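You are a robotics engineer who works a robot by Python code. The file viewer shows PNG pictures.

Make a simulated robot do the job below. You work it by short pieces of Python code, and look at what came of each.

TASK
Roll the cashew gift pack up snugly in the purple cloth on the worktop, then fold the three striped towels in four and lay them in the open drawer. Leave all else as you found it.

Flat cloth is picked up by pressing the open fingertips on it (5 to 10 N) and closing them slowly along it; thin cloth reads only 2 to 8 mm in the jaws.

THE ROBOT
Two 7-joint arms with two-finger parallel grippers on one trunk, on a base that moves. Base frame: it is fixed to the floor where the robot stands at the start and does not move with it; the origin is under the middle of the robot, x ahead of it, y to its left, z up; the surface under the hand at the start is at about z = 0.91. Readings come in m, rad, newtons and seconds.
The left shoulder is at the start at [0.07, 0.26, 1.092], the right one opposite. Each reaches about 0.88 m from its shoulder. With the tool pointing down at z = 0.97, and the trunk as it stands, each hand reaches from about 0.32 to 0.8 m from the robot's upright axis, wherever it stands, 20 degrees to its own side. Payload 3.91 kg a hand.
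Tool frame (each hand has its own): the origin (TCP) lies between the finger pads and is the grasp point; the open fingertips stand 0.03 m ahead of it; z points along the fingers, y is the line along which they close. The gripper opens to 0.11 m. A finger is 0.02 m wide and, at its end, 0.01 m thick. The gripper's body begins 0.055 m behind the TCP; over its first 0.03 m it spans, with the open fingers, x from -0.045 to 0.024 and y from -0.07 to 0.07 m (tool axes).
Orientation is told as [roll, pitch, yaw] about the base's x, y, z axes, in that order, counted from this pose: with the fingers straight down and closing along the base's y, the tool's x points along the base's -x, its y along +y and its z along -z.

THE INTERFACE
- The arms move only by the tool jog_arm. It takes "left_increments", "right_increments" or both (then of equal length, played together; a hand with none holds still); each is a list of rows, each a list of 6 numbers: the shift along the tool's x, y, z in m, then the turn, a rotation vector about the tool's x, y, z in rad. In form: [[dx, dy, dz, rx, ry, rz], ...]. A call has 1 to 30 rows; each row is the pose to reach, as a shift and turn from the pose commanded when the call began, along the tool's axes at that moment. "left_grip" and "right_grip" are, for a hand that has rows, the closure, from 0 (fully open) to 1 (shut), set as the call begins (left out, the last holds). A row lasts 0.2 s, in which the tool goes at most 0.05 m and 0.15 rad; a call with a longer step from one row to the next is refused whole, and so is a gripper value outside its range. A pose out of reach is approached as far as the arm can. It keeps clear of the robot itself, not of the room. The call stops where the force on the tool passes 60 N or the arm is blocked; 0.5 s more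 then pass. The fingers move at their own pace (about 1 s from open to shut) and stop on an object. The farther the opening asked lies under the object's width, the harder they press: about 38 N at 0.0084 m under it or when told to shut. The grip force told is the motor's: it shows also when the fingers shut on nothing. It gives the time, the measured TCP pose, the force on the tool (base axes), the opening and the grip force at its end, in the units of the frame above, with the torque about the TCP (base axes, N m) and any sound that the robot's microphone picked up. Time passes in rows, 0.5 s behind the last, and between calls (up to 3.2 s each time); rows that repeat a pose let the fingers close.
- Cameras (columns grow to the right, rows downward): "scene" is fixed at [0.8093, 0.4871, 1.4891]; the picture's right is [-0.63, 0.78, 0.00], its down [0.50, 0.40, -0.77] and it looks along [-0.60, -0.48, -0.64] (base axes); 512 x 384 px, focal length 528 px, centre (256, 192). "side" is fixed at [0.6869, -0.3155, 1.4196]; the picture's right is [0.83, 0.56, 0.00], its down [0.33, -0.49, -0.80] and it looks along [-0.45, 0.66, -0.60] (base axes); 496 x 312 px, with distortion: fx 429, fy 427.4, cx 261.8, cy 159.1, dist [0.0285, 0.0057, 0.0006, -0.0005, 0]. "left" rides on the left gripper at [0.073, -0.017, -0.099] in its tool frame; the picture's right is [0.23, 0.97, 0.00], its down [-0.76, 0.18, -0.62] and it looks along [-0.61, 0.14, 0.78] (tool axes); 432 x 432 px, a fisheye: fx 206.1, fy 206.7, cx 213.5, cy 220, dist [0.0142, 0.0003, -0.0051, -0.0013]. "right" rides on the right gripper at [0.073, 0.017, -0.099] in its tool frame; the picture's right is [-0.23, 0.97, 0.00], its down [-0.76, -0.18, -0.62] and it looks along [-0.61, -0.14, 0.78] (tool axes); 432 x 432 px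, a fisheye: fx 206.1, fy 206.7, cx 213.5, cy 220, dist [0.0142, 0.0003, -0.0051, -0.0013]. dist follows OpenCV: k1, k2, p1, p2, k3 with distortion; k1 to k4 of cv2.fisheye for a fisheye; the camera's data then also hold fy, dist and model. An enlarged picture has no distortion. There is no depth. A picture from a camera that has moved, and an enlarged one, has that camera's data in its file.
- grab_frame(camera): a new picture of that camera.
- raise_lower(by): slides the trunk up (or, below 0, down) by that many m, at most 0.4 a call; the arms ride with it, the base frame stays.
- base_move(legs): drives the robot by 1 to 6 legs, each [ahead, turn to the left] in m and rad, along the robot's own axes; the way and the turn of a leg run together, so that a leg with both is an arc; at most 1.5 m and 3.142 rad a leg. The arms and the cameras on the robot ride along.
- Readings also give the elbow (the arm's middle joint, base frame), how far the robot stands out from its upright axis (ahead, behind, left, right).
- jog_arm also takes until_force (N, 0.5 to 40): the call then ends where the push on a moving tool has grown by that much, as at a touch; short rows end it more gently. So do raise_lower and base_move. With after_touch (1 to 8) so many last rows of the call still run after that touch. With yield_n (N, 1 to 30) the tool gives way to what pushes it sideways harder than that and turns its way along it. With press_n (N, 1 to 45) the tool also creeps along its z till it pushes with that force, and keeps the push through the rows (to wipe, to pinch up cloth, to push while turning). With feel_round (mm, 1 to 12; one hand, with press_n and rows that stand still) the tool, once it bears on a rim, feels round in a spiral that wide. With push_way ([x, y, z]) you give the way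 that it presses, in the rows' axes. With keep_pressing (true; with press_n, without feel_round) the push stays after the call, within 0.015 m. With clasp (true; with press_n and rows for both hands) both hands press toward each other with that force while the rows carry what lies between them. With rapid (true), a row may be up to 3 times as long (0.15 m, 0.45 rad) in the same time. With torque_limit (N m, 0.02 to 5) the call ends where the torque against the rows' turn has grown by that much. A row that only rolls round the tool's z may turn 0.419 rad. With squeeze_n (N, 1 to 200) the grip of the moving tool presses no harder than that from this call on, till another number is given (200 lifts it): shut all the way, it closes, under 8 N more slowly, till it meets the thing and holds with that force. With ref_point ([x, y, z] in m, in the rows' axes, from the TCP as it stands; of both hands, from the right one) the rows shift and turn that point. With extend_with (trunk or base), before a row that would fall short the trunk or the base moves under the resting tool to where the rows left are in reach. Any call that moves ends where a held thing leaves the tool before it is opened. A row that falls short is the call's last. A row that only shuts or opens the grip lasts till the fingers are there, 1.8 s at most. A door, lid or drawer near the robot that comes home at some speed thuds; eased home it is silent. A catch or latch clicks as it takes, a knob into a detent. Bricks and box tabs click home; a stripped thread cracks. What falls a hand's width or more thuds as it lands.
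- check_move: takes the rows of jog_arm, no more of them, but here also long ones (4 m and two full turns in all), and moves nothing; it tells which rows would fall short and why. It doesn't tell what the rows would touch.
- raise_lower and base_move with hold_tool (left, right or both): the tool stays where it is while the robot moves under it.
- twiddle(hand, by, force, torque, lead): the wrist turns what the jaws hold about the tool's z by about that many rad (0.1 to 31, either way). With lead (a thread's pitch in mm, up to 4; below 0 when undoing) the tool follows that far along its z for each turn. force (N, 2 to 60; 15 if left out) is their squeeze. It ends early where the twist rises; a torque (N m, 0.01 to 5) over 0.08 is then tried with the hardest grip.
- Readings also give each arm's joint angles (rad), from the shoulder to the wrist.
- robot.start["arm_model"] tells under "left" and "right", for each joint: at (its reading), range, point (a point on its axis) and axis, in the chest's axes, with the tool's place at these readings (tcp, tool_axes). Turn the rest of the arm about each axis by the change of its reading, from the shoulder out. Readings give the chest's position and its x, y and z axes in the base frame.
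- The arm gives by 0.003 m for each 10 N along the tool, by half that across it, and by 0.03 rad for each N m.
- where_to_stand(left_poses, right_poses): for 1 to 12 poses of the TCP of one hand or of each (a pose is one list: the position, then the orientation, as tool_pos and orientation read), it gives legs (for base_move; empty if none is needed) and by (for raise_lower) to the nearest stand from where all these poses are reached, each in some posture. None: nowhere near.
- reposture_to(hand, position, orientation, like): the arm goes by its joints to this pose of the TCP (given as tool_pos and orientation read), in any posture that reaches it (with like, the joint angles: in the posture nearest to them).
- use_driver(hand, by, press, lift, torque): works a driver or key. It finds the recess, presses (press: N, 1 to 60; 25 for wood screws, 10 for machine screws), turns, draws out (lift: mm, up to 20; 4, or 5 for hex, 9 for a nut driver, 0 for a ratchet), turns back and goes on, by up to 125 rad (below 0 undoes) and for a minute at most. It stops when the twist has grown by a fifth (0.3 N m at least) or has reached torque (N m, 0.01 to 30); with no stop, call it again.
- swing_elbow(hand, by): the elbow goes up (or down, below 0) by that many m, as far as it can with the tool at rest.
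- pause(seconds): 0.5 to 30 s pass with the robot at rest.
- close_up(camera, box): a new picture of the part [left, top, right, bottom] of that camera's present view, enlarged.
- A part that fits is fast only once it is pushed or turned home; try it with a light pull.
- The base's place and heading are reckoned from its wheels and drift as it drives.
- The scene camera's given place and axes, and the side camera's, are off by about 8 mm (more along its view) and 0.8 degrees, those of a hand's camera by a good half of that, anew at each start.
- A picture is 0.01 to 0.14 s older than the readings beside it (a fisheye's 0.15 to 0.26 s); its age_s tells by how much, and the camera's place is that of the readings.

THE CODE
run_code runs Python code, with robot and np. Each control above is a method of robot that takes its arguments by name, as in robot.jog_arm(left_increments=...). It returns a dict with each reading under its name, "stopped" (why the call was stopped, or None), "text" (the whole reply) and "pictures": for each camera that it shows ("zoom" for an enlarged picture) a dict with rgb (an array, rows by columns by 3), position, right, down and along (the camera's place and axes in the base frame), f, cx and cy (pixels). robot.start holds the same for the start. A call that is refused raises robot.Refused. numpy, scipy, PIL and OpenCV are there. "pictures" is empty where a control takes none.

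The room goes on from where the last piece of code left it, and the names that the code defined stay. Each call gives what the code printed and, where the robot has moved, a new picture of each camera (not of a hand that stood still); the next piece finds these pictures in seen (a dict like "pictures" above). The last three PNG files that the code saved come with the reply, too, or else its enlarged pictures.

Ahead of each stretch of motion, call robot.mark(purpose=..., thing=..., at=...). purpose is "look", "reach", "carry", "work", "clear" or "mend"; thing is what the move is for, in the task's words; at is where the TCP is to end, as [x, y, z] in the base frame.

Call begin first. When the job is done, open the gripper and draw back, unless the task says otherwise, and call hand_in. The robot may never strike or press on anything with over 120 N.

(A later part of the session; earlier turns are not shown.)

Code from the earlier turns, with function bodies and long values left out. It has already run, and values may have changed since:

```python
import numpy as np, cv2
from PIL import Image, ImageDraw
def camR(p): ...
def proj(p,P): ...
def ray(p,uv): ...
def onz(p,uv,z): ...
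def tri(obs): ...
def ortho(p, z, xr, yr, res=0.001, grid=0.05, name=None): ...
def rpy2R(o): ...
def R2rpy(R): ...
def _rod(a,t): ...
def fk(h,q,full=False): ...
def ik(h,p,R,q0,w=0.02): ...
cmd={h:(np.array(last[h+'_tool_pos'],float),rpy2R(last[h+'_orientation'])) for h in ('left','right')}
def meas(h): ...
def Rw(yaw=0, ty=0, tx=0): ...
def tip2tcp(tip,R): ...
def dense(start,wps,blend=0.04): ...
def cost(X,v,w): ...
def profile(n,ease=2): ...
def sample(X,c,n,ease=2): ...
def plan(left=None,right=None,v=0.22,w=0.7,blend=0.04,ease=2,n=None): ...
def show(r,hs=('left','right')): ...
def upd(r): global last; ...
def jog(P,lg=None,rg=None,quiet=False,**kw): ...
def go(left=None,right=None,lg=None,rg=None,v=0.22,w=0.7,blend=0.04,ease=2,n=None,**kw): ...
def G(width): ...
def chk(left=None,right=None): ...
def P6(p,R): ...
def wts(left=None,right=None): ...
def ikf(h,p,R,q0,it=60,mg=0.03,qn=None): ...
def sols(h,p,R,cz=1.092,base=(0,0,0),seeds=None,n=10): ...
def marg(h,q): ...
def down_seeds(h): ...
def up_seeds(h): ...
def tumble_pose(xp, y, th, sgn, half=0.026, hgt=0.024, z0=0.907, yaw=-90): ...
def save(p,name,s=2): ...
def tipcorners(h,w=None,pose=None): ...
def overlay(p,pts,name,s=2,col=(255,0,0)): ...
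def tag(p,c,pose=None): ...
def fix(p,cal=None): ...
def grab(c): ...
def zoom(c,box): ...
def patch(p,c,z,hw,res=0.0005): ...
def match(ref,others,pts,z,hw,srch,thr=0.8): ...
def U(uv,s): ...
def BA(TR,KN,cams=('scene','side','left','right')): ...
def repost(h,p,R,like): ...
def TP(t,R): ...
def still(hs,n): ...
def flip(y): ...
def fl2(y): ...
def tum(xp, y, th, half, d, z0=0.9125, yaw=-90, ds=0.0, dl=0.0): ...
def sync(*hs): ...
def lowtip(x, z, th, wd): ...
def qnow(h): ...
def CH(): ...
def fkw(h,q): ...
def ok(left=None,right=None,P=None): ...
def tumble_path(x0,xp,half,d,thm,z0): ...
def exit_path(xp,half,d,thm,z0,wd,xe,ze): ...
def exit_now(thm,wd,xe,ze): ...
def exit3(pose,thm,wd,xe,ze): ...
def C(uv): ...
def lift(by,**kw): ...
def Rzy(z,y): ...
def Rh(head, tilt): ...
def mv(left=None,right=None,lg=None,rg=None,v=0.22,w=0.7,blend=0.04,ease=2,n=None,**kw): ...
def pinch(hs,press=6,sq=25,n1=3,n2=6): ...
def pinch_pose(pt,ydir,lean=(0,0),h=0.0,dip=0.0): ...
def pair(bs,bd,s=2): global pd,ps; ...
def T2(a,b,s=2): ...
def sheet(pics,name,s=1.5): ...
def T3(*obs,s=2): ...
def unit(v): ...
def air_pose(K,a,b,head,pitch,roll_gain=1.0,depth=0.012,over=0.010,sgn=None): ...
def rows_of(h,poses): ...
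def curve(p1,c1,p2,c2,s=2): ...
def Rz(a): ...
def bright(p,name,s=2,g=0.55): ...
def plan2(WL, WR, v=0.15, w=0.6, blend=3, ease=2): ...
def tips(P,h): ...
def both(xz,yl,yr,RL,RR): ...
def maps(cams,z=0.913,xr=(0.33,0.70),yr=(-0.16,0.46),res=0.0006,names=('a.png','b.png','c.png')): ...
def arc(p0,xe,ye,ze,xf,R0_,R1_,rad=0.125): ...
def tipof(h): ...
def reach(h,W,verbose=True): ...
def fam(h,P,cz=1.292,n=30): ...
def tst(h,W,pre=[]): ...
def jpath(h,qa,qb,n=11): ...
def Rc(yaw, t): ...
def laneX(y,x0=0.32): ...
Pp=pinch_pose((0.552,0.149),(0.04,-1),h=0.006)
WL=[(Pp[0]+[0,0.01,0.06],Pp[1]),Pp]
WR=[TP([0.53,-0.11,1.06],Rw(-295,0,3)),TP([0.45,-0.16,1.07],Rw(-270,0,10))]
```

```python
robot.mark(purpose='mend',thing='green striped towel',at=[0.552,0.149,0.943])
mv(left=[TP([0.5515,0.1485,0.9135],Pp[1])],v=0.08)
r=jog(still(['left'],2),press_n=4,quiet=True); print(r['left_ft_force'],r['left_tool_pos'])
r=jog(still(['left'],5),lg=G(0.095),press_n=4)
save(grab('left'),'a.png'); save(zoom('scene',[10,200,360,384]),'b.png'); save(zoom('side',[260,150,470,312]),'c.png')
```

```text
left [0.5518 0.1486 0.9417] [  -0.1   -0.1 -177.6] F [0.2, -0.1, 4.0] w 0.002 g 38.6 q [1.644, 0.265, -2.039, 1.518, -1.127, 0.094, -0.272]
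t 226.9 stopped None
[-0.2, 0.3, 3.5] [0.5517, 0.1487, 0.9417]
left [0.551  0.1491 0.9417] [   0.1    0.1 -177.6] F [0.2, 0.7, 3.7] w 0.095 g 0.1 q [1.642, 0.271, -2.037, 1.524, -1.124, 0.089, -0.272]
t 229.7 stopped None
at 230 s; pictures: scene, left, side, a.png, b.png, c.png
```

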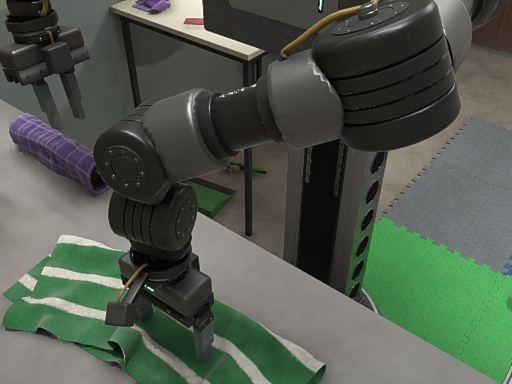

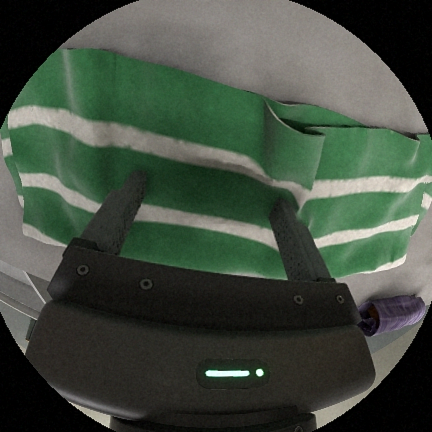

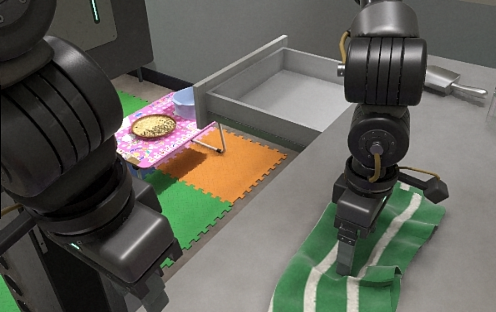

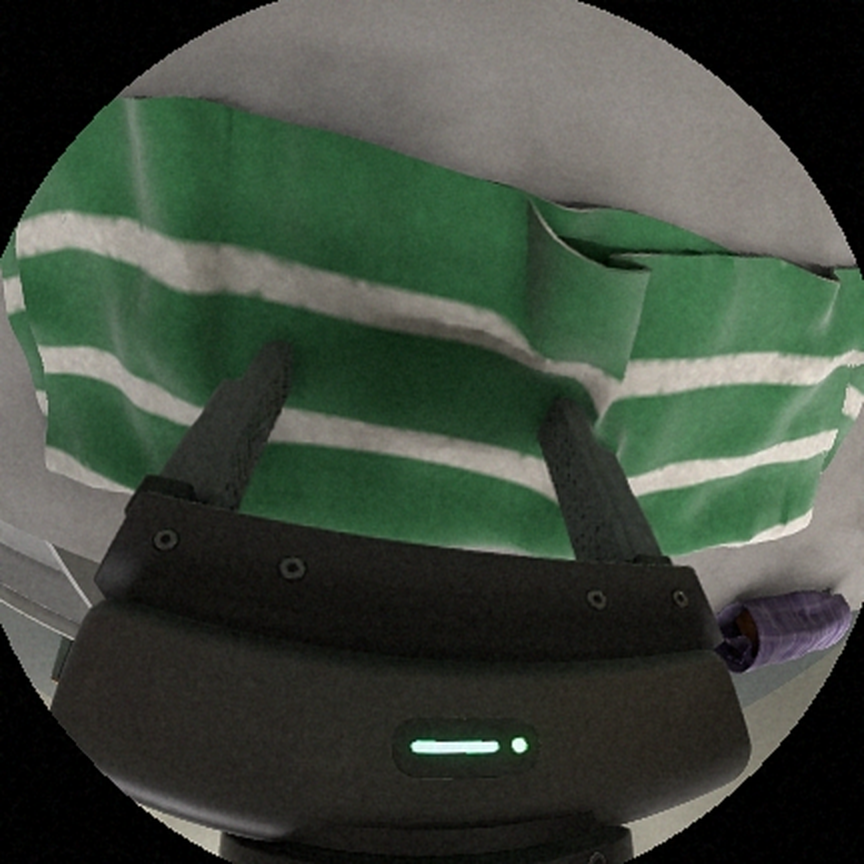

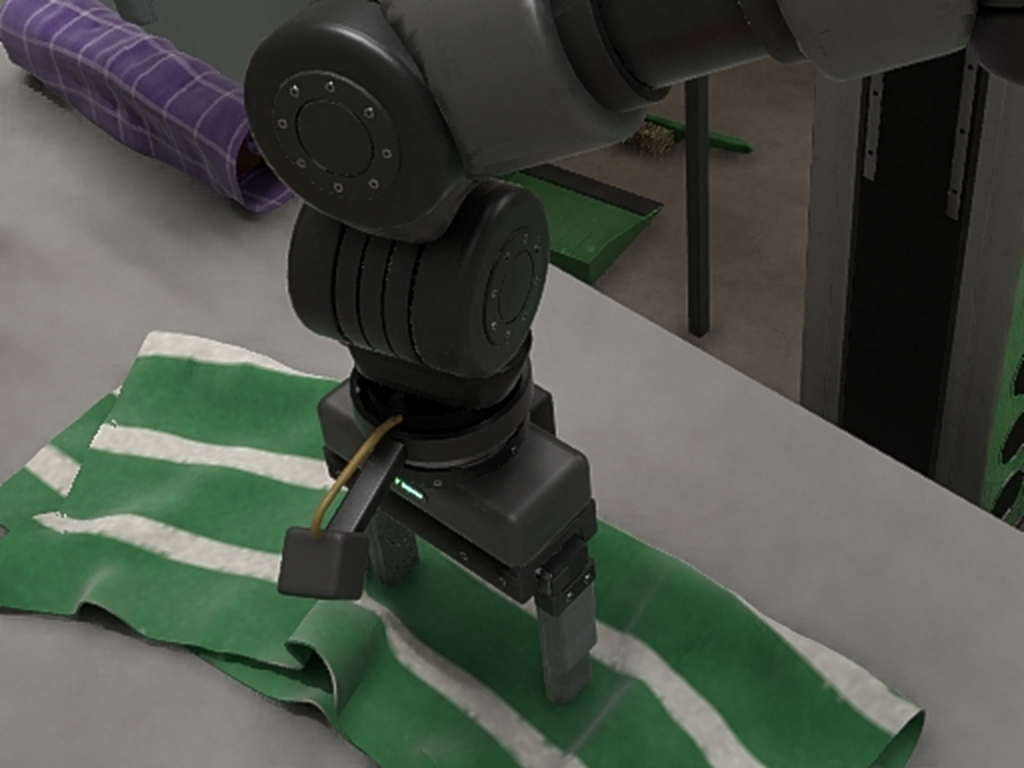

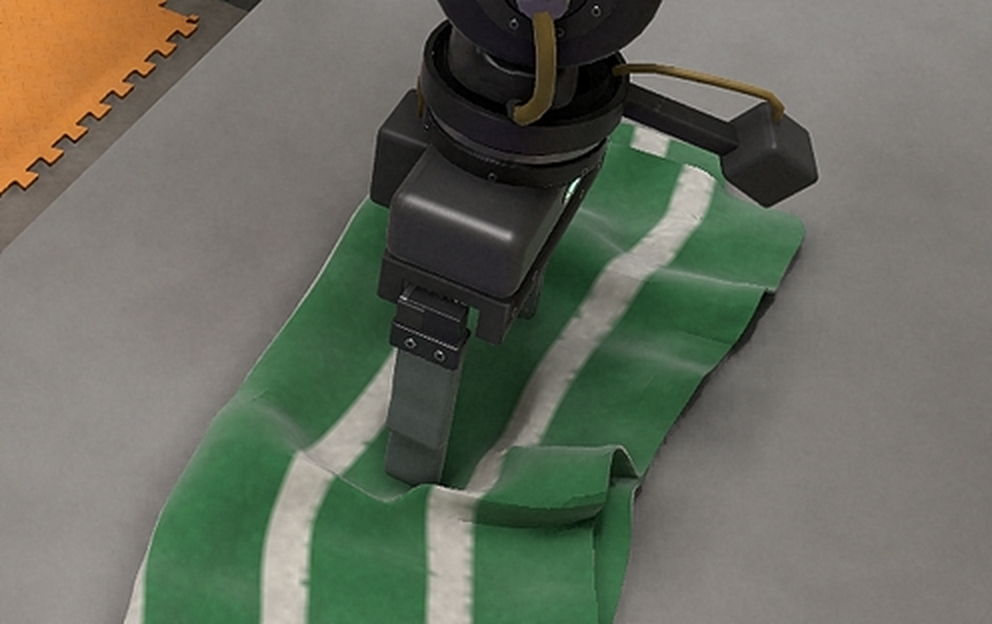

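```python
P4=[grab(c) for c in ('left','side','scene','right')]
A=[ortho(p,0.915,(0.42,0.72),(-0.14,0.42),0.0006,0.05) for p in P4]
Image.fromarray(np.vstack(A[:2])).save('a.png'); Image.fromarray(np.vstack(A[2:])).save('b.png')
```

```text
at 230 s; pictures: a.png, b.png
```

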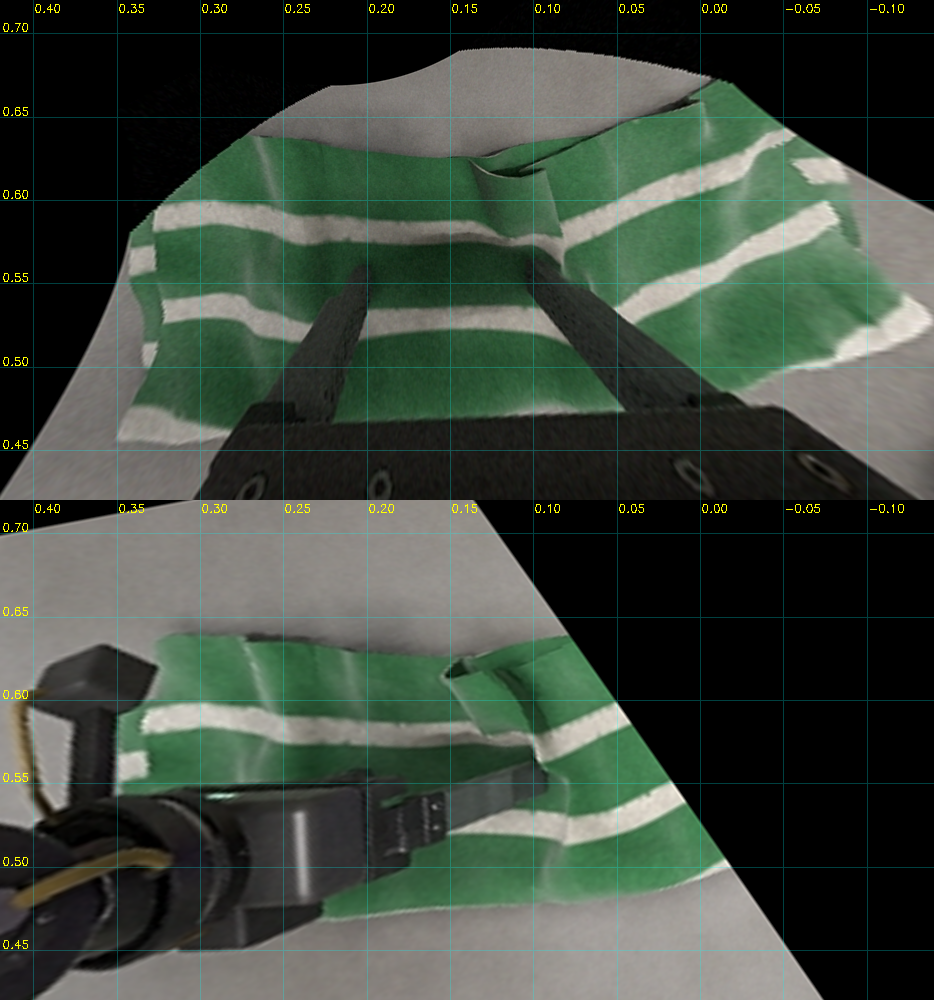

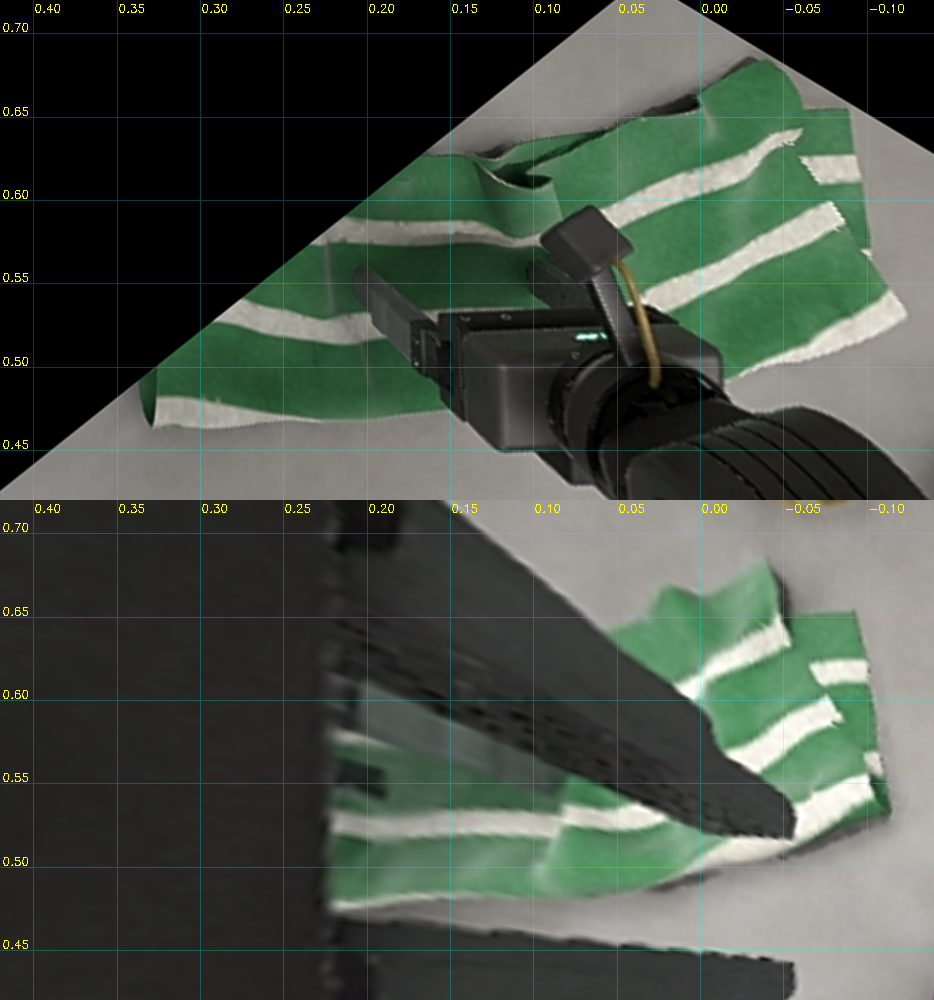

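```python
robot.mark(purpose='reach',thing='green striped towel',at=[0.551,0.122,0.943])
Pp=pinch_pose((0.551,0.122),(0.06,-1),h=0.005)
mv(left=[TP([0.551,0.146,0.936],Pp[1]),TP([0.551,0.124,0.938],Pp[1]),Pp],lg=G(0.105),v=0.09,blend=0.01)
robot.mark(purpose='work',thing='green striped towel',at=[0.551,0.122,0.942])
r=pinch('left',press=8,sq=30,n1=3,n2=9)
save(grab('left'),'a.png'); save(zoom('scene',[10,200,330,384]),'b.png'); save(zoom('side',[260,170,470,312]),'c.png')
```

```text
left [0.5517 0.1212 0.9445] [  -0.2   -0.3 -176.9] F [0.1, -0.1, 0.5] w 0.1051 g 0.0 q [1.637, 0.206, -2.016, 1.482, -1.148, 0.105, -0.234]
t 231.4 stopped None
pressed [[0.7, 0.2, 6.5]] [0.9416]
left [0.5515 0.1207 0.9415] [   0.1   -0.2 -176.7] F [-0.4, -0.5, 7.5] w 0.0032 g 38.0 q [1.627, 0.206, -2.012, 1.475, -1.147, 0.099, -0.236]
t 237.2 stopped None
at 237 s; pictures: scene, left, side, a.png, b.png, c.png
```

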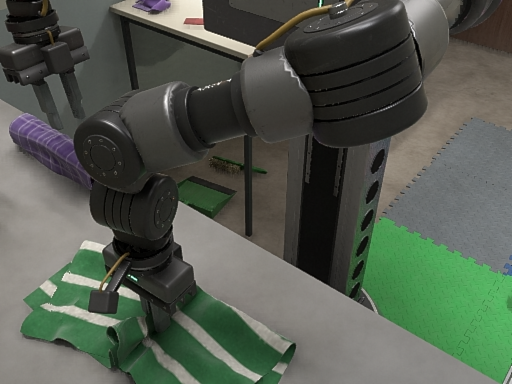

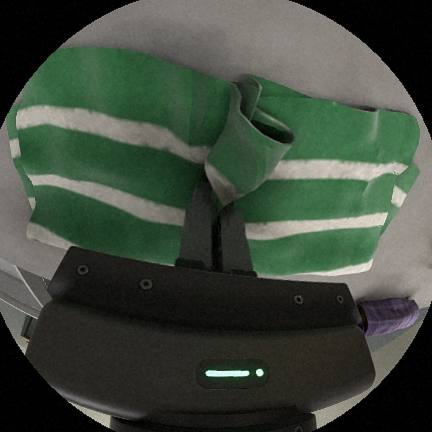

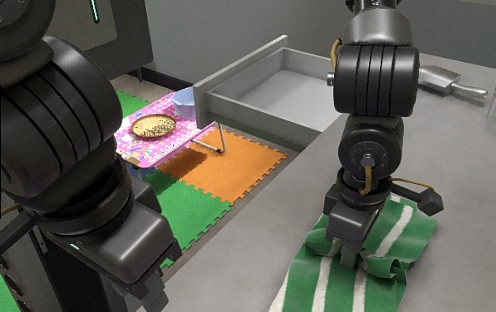

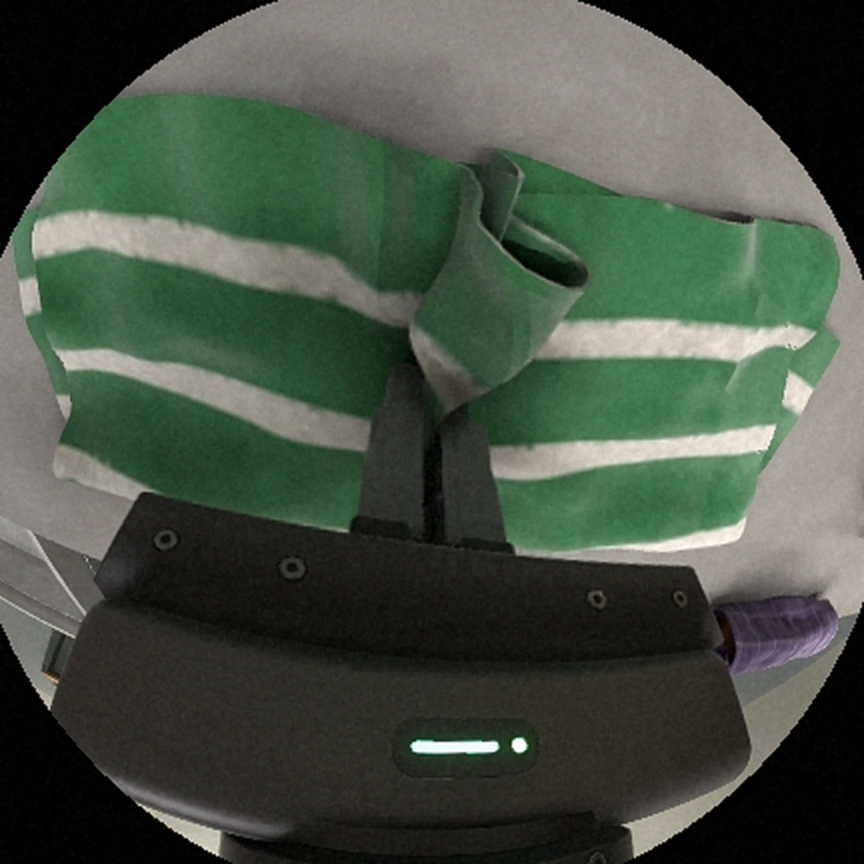

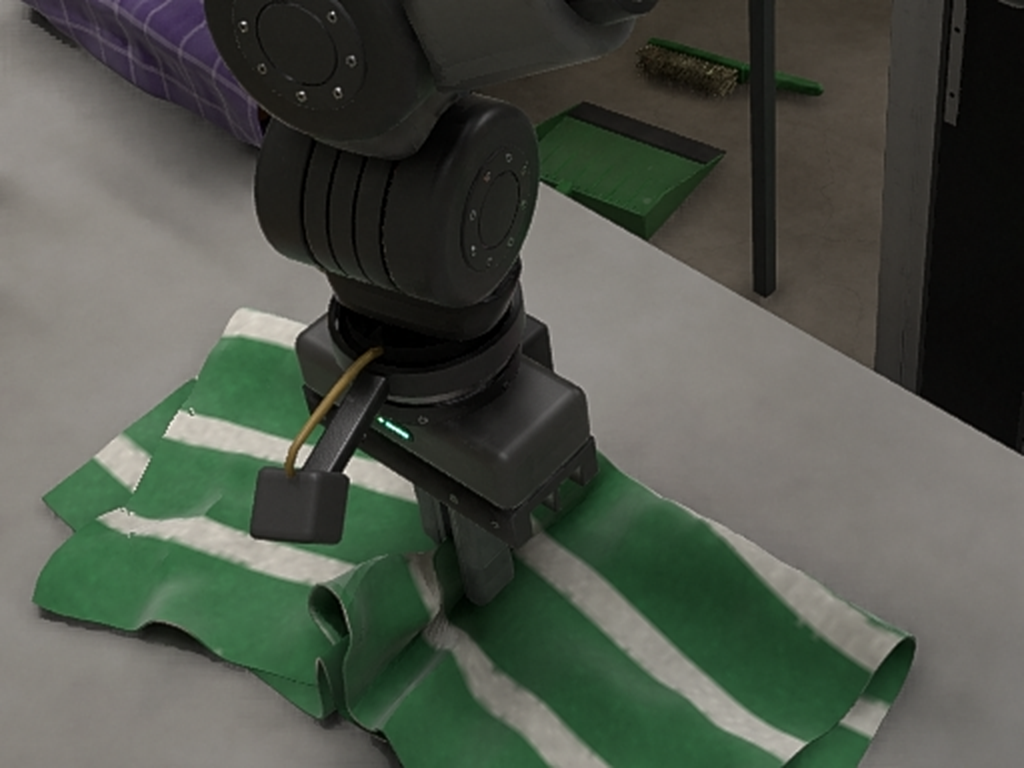

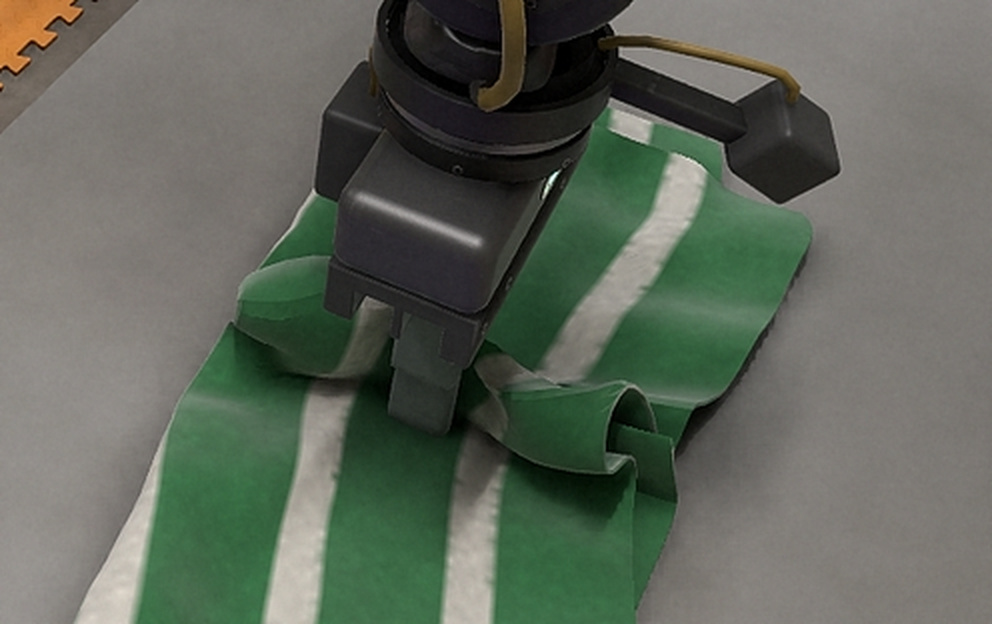

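```python
robot.mark(purpose='work',thing='green striped towel',at=[0.551,0.122,1.03])
cmd['left']=(meas('left')[0],Pp[1])
mv(left=[TP([0.551,0.122,1.0],Pp[1])],v=0.1,squeeze_n=200)
save(grab('left'),'a.png'); save(zoom('scene',[20,200,300,384]),'b.png'); save(zoom('side',[260,150,470,312]),'c.png')
```

```text
left [0.5516 0.1223 1.0274] [  -0.1   -0.3 -176.7] F [0.3, -0.4, -0.4] w 0.0032 g 38.2 q [1.796, 0.23, -1.976, 1.567, -1.222, 0.225, -0.182]
t 239.0 stopped None
at 239 s; pictures: scene, left, side, a.png, b.png, c.png
```

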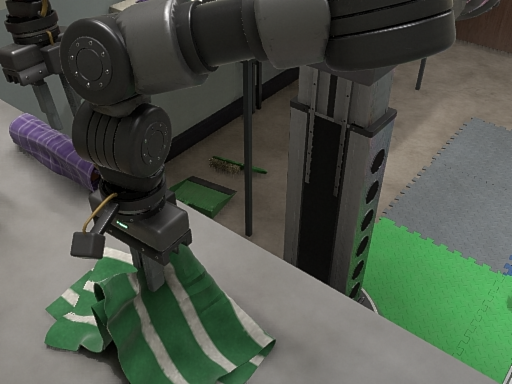

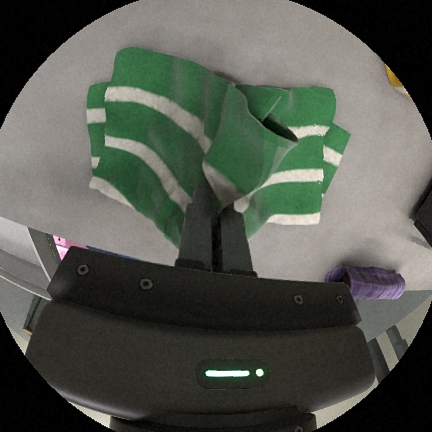

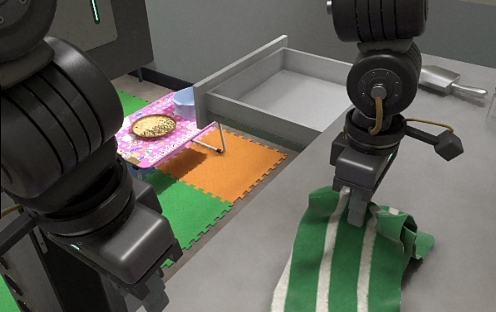

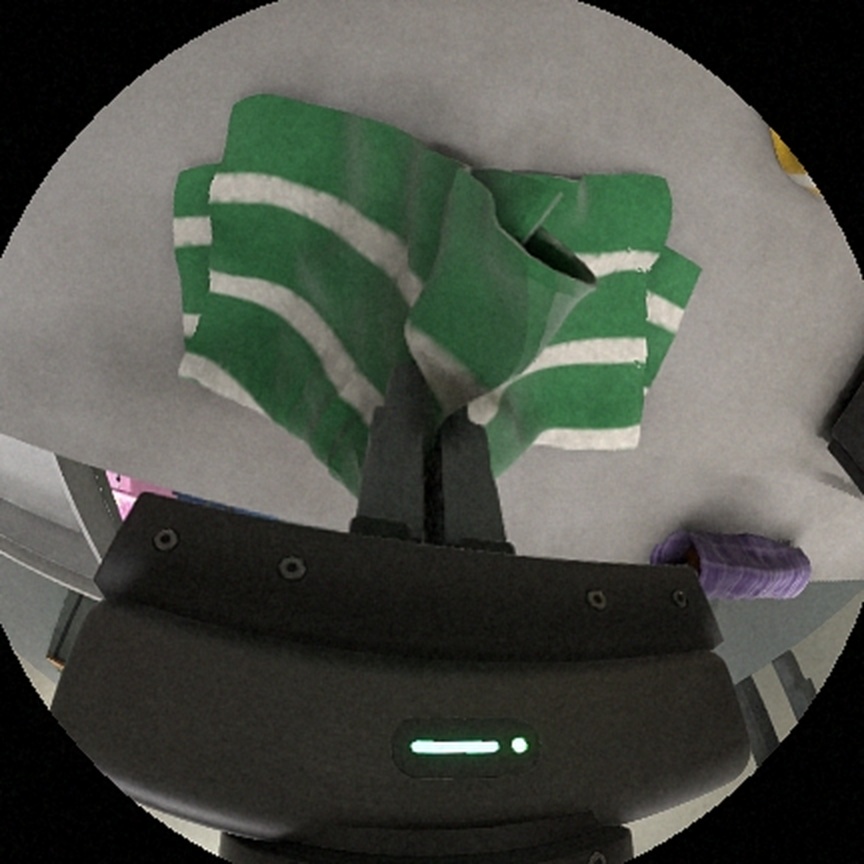

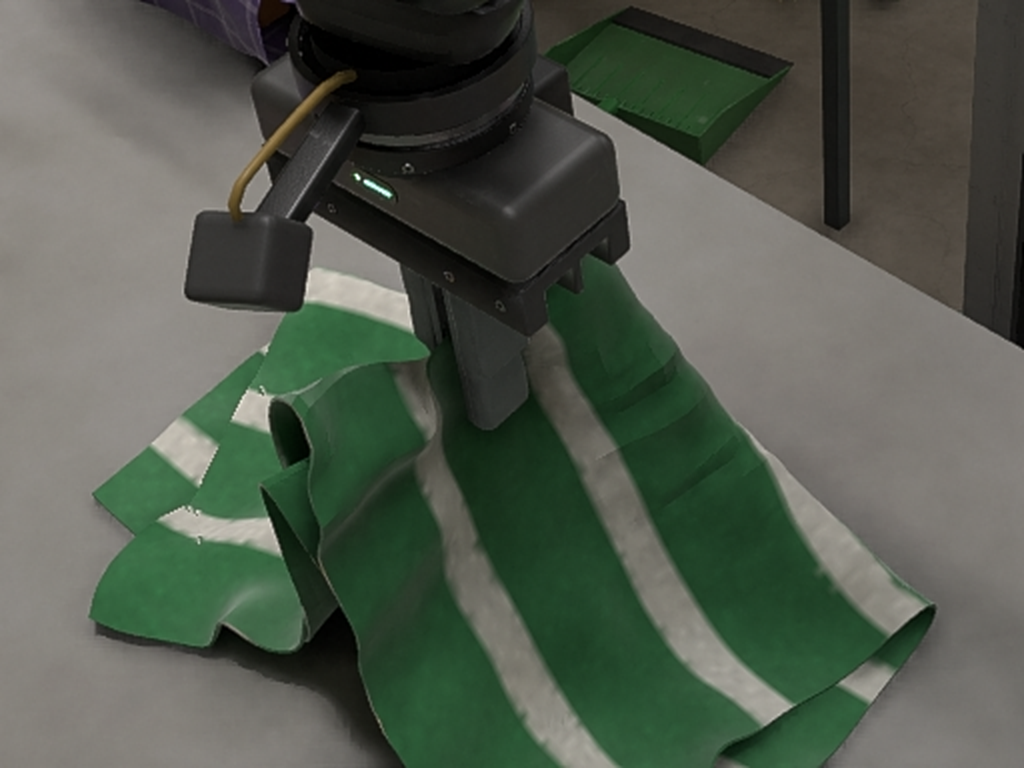

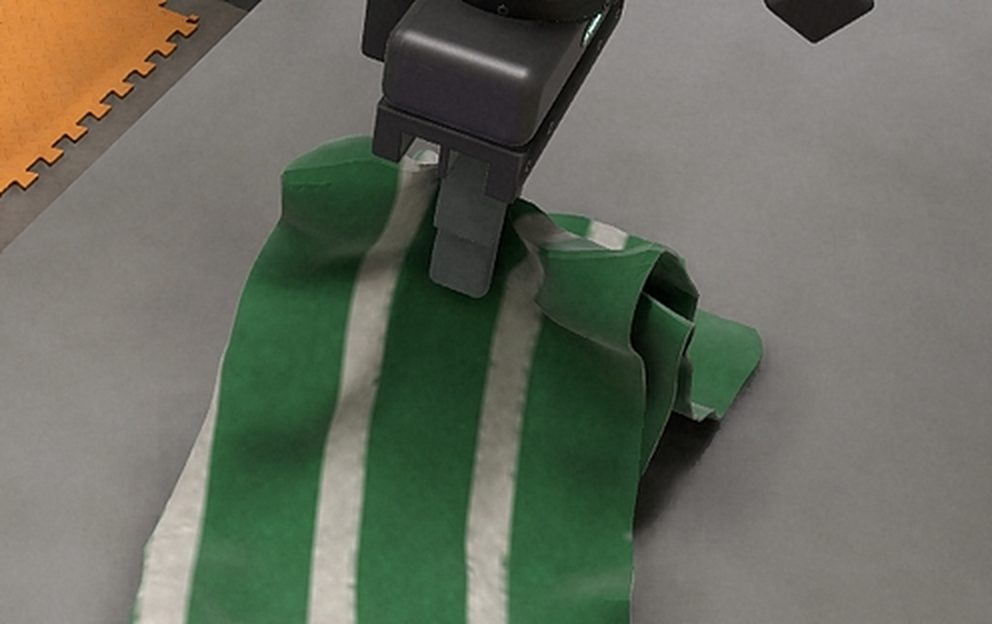

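```python
robot.mark(purpose='work',thing='green striped towel',at=[0.545,0.135,1.17])
mv(left=[TP([0.55,0.122,1.09],Pp[1]),TP([0.545,0.135,1.14],Rc(-172,3))],v=0.12)
save(grab('left'),'a.png'); save(zoom('scene',[20,130,320,384]),'b.png'); save(zoom('side',[230,110,470,312]),'c.png')
```

```text
left [0.5465 0.1369 1.167 ] [   2.7   -0.5 -172.2] F [0.2, 0.0, -0.1] w 0.0032 g 38.0 q [2.096, 0.29, -1.986, 1.632, -1.234, 0.501, -0.103]
t 241.0 stopped None
at 242 s; pictures: scene, left, side, a.png, b.png, c.png
```

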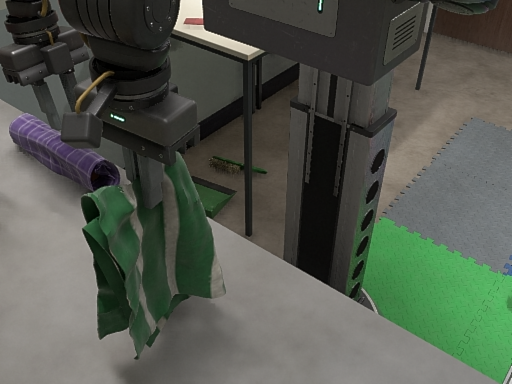

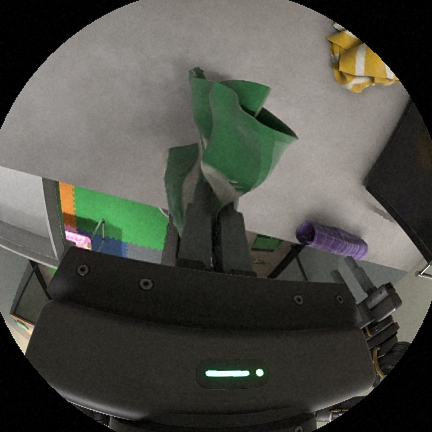

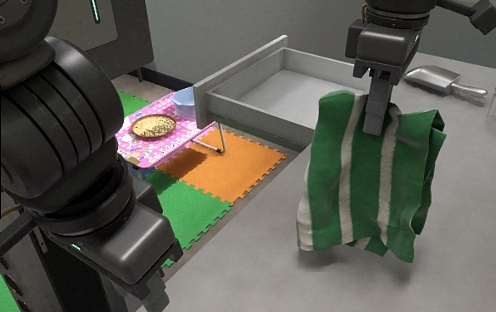

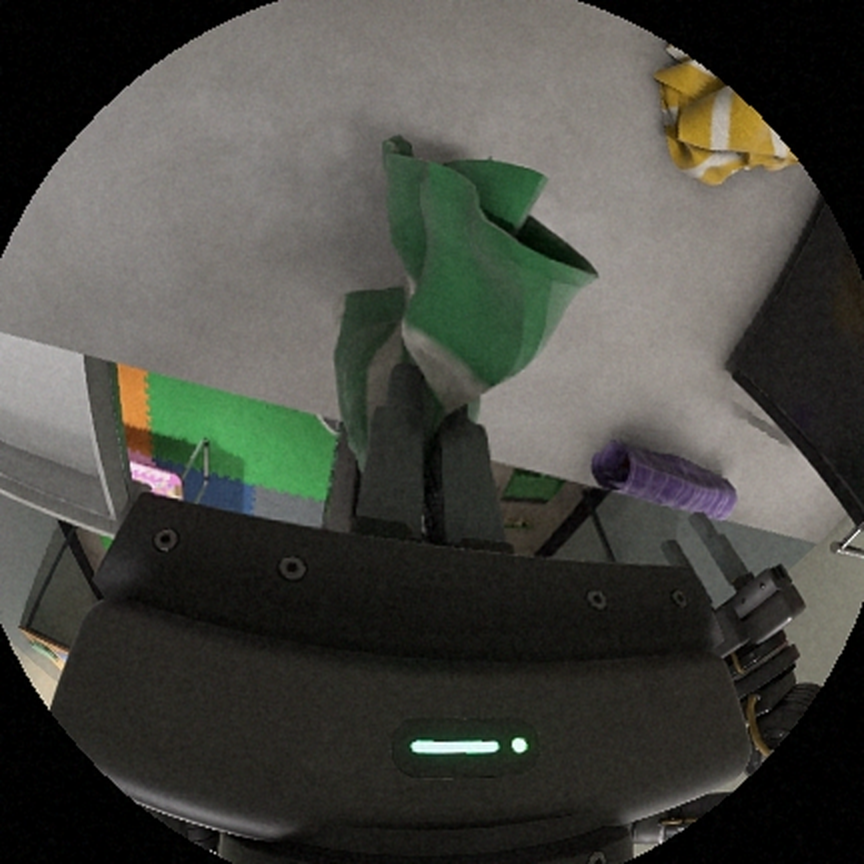

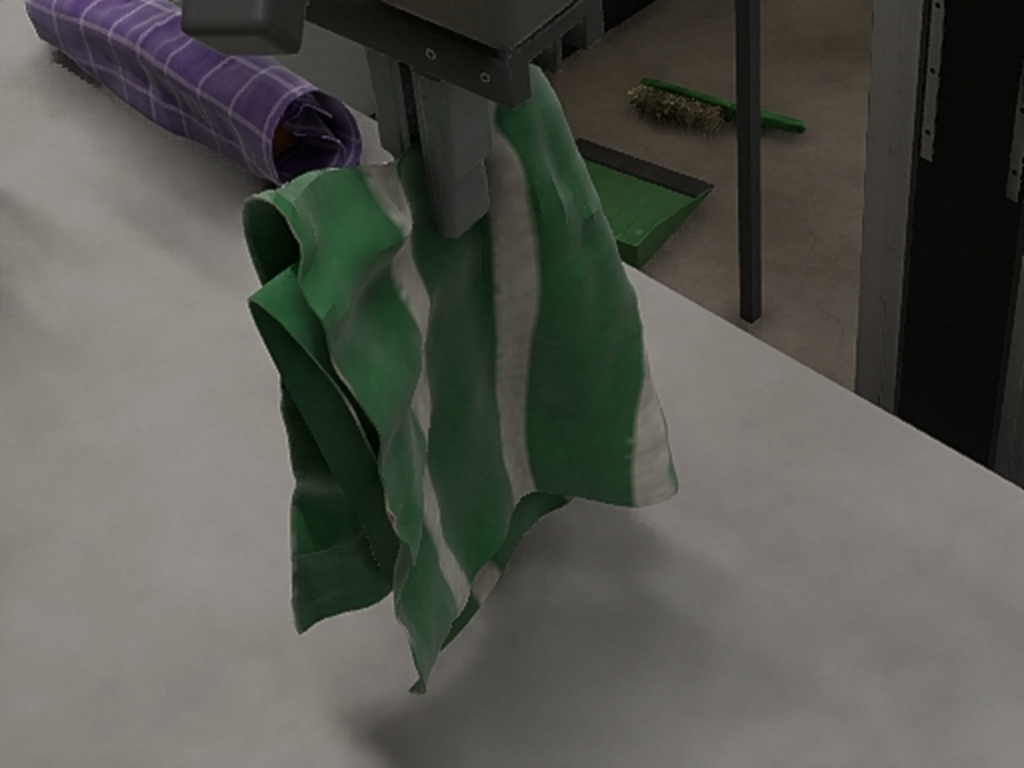

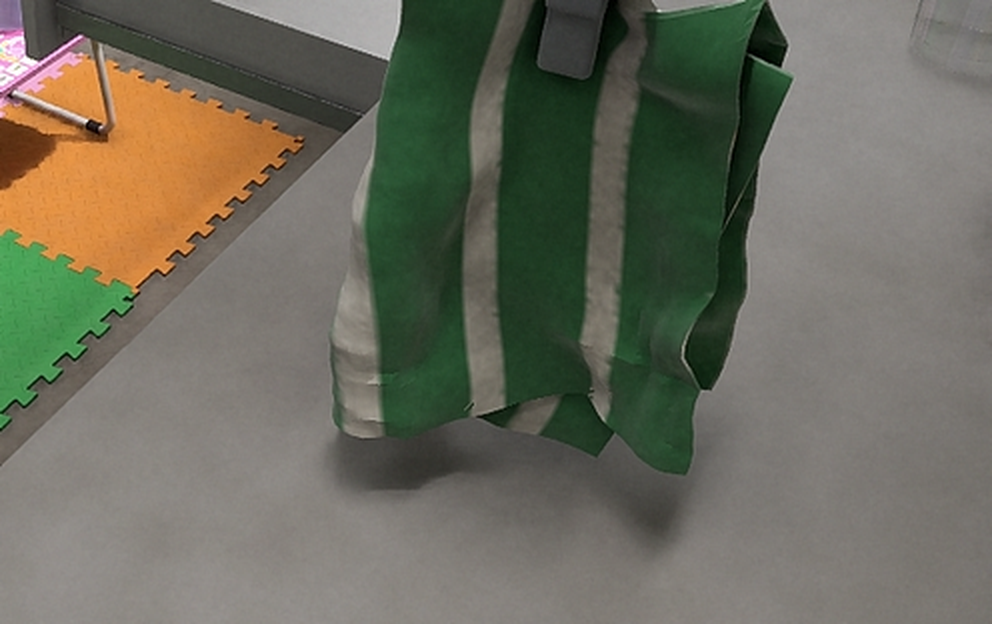

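```python
robot.mark(purpose='carry',thing='green striped towel',at=[0.275,0.845,1.03])
W=[TP([0.47,0.30,1.15],Rc(-148,22)),TP([0.31,0.48,1.135],Rc(-115,45)),TP([0.26,0.60,1.085],Rc(-100,45)),TP([0.27,0.76,1.03],Rc(-92,38)),TP([0.29,0.845,1.0],Rc(-90,32))]
mv(left=W,v=0.2,w=0.6,blend=0.06)
save(grab('left'),'a.png'); save(zoom('side',[170,0,400,150]),'b.png')
```

```text
left [0.2767 0.8462 1.0256] [ 31.7   0.  -90.2] F [0.0, 0.4, 0.1] w 0.0032 g 38.0 q [1.714, 1.796, -1.789, 0.991, -1.079, 0.403, -0.716]
t 247.8 stopped None
at 248 s; pictures: scene, left, side, a.png, b.png
```

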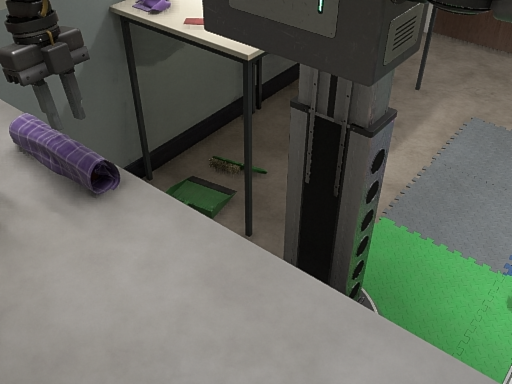

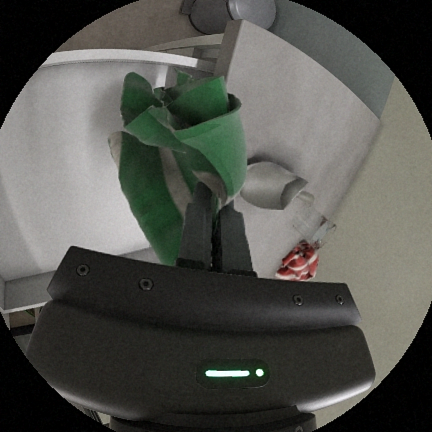

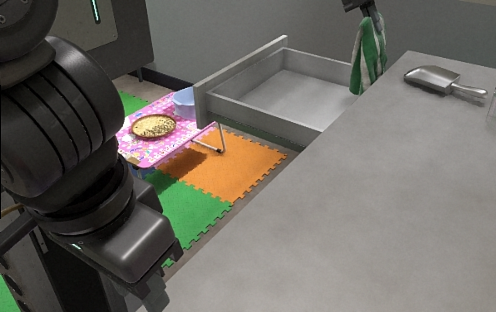

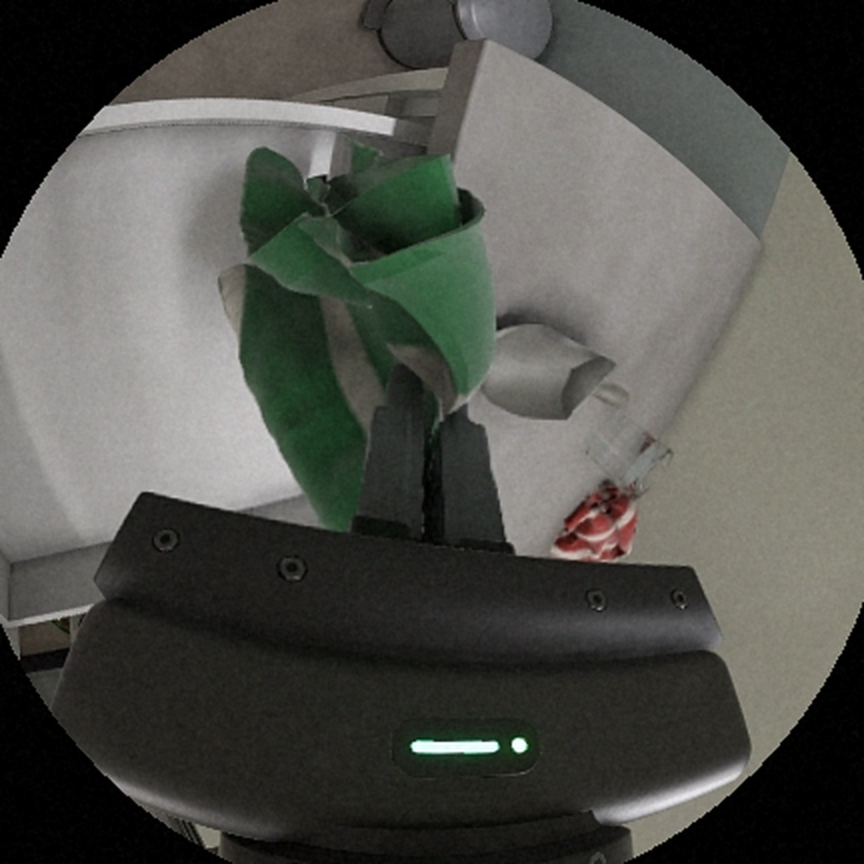

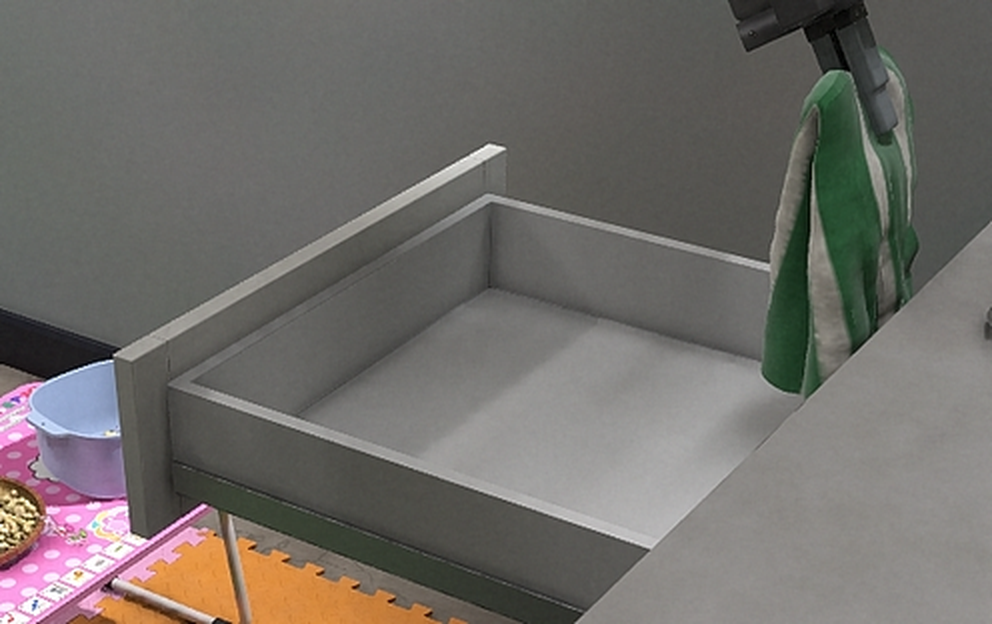

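```python
pl=grab('left'); zs=zoom('side',[170,0,400,150])
A=[ortho(pl,z,(-0.12,0.42),(0.48,1.02),0.001,0.05) for z in (0.83,0.755)]
Bm=[ortho(zs,z,(-0.12,0.42),(0.48,1.02),0.001,0.05) for z in (0.83,0.755)]
Image.fromarray(np.vstack([np.hstack(A),np.hstack(Bm)])).save('a.png')
zl=zoom('left',[90,30,250,190]); save(zl,'b.png')
```

```text
at 249 s; pictures: a.png, b.png
```

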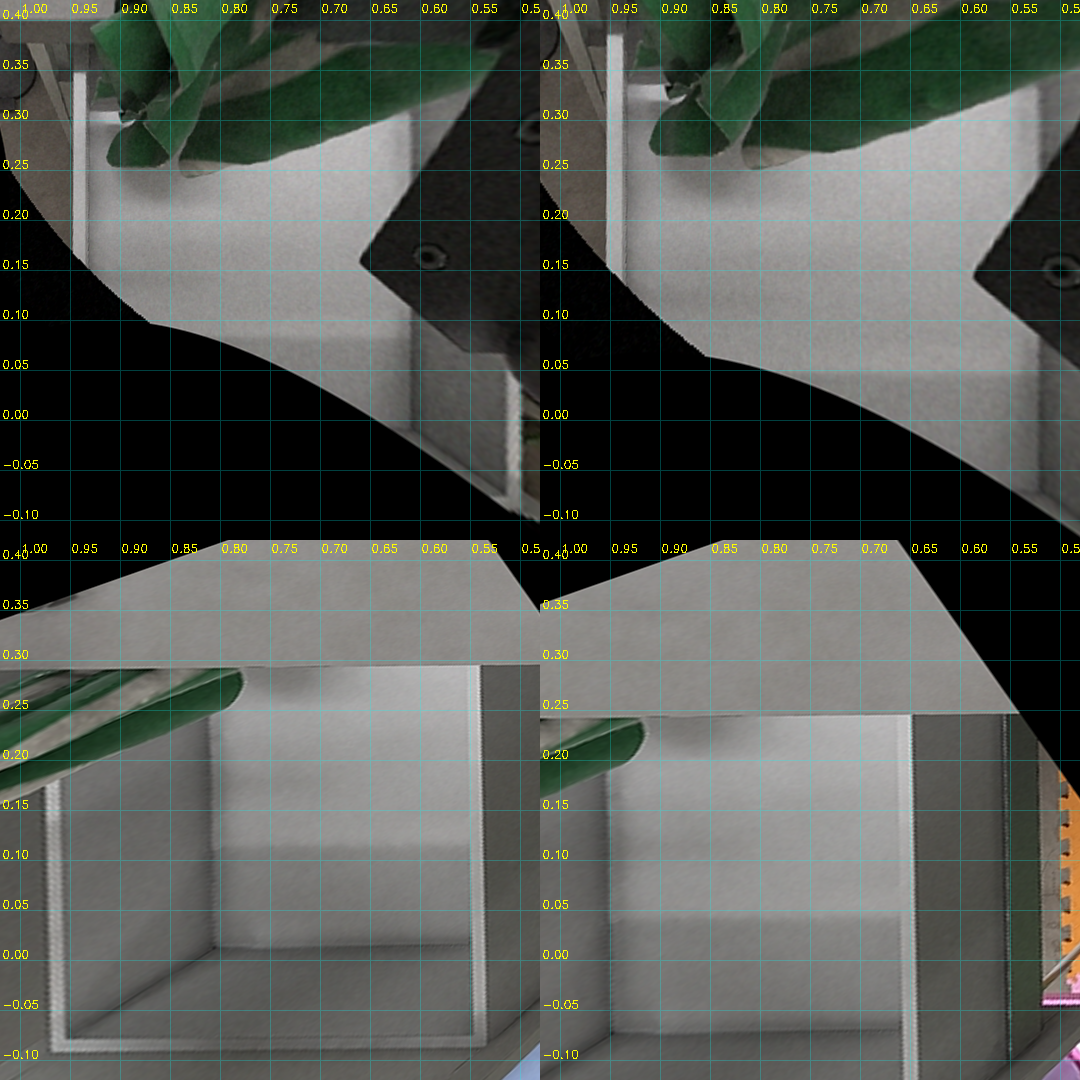

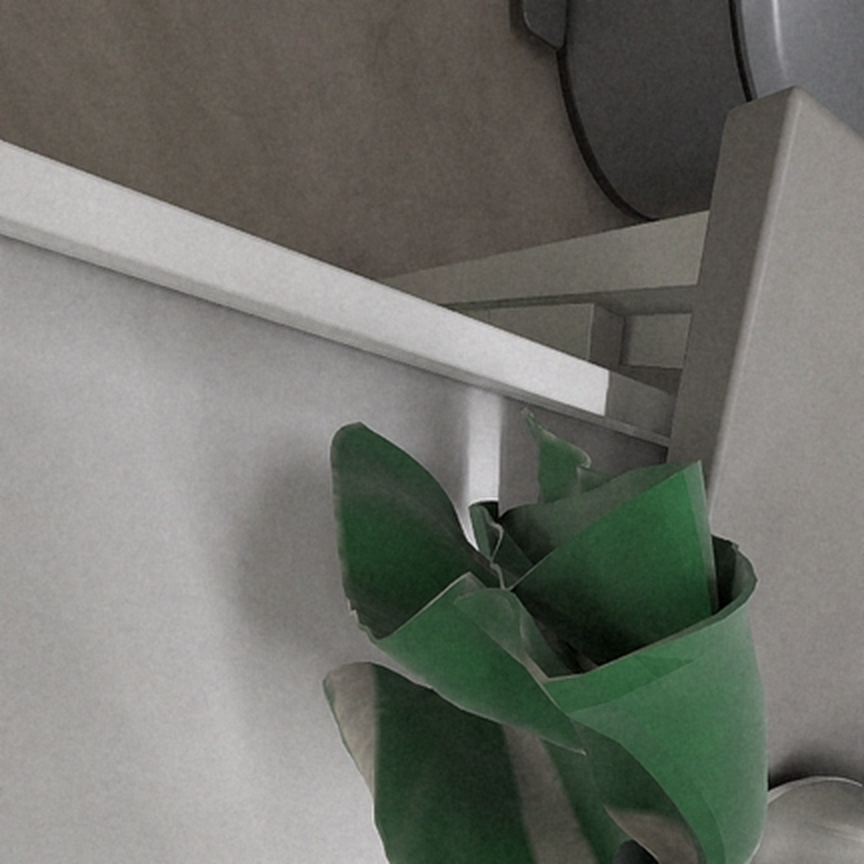

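```python
ZD=0.765
robot.mark(purpose='carry',thing='green striped towel',at=[0.108,0.828,0.822])
y=0.828
W=[TP([0.318,y+0.004,0.982],Rc(-90,32)),TP([0.25,y,0.945],Rc(-90,32)),TP([0.185,y,0.885],Rc(-90,32)),TP([0.122,y,0.797],Rc(-90,30))]
mv(left=W,v=0.12,w=0.6,blend=0.02)
save(grab('left'),'a.png'); save(zoom('side',[190,20,380,150]),'b.png')
```

```text
left [0.1073 0.8294 0.8248] [ 29.9   0.2 -90.2] F [0.2, 0.9, 0.9] w 0.0032 g 38.6 q [2.389, 2.047, -2.557, 0.576, -1.007, 0.496, -1.262]
t 253.1 stopped None
at 253 s; pictures: scene, left, side, a.png, b.png
```

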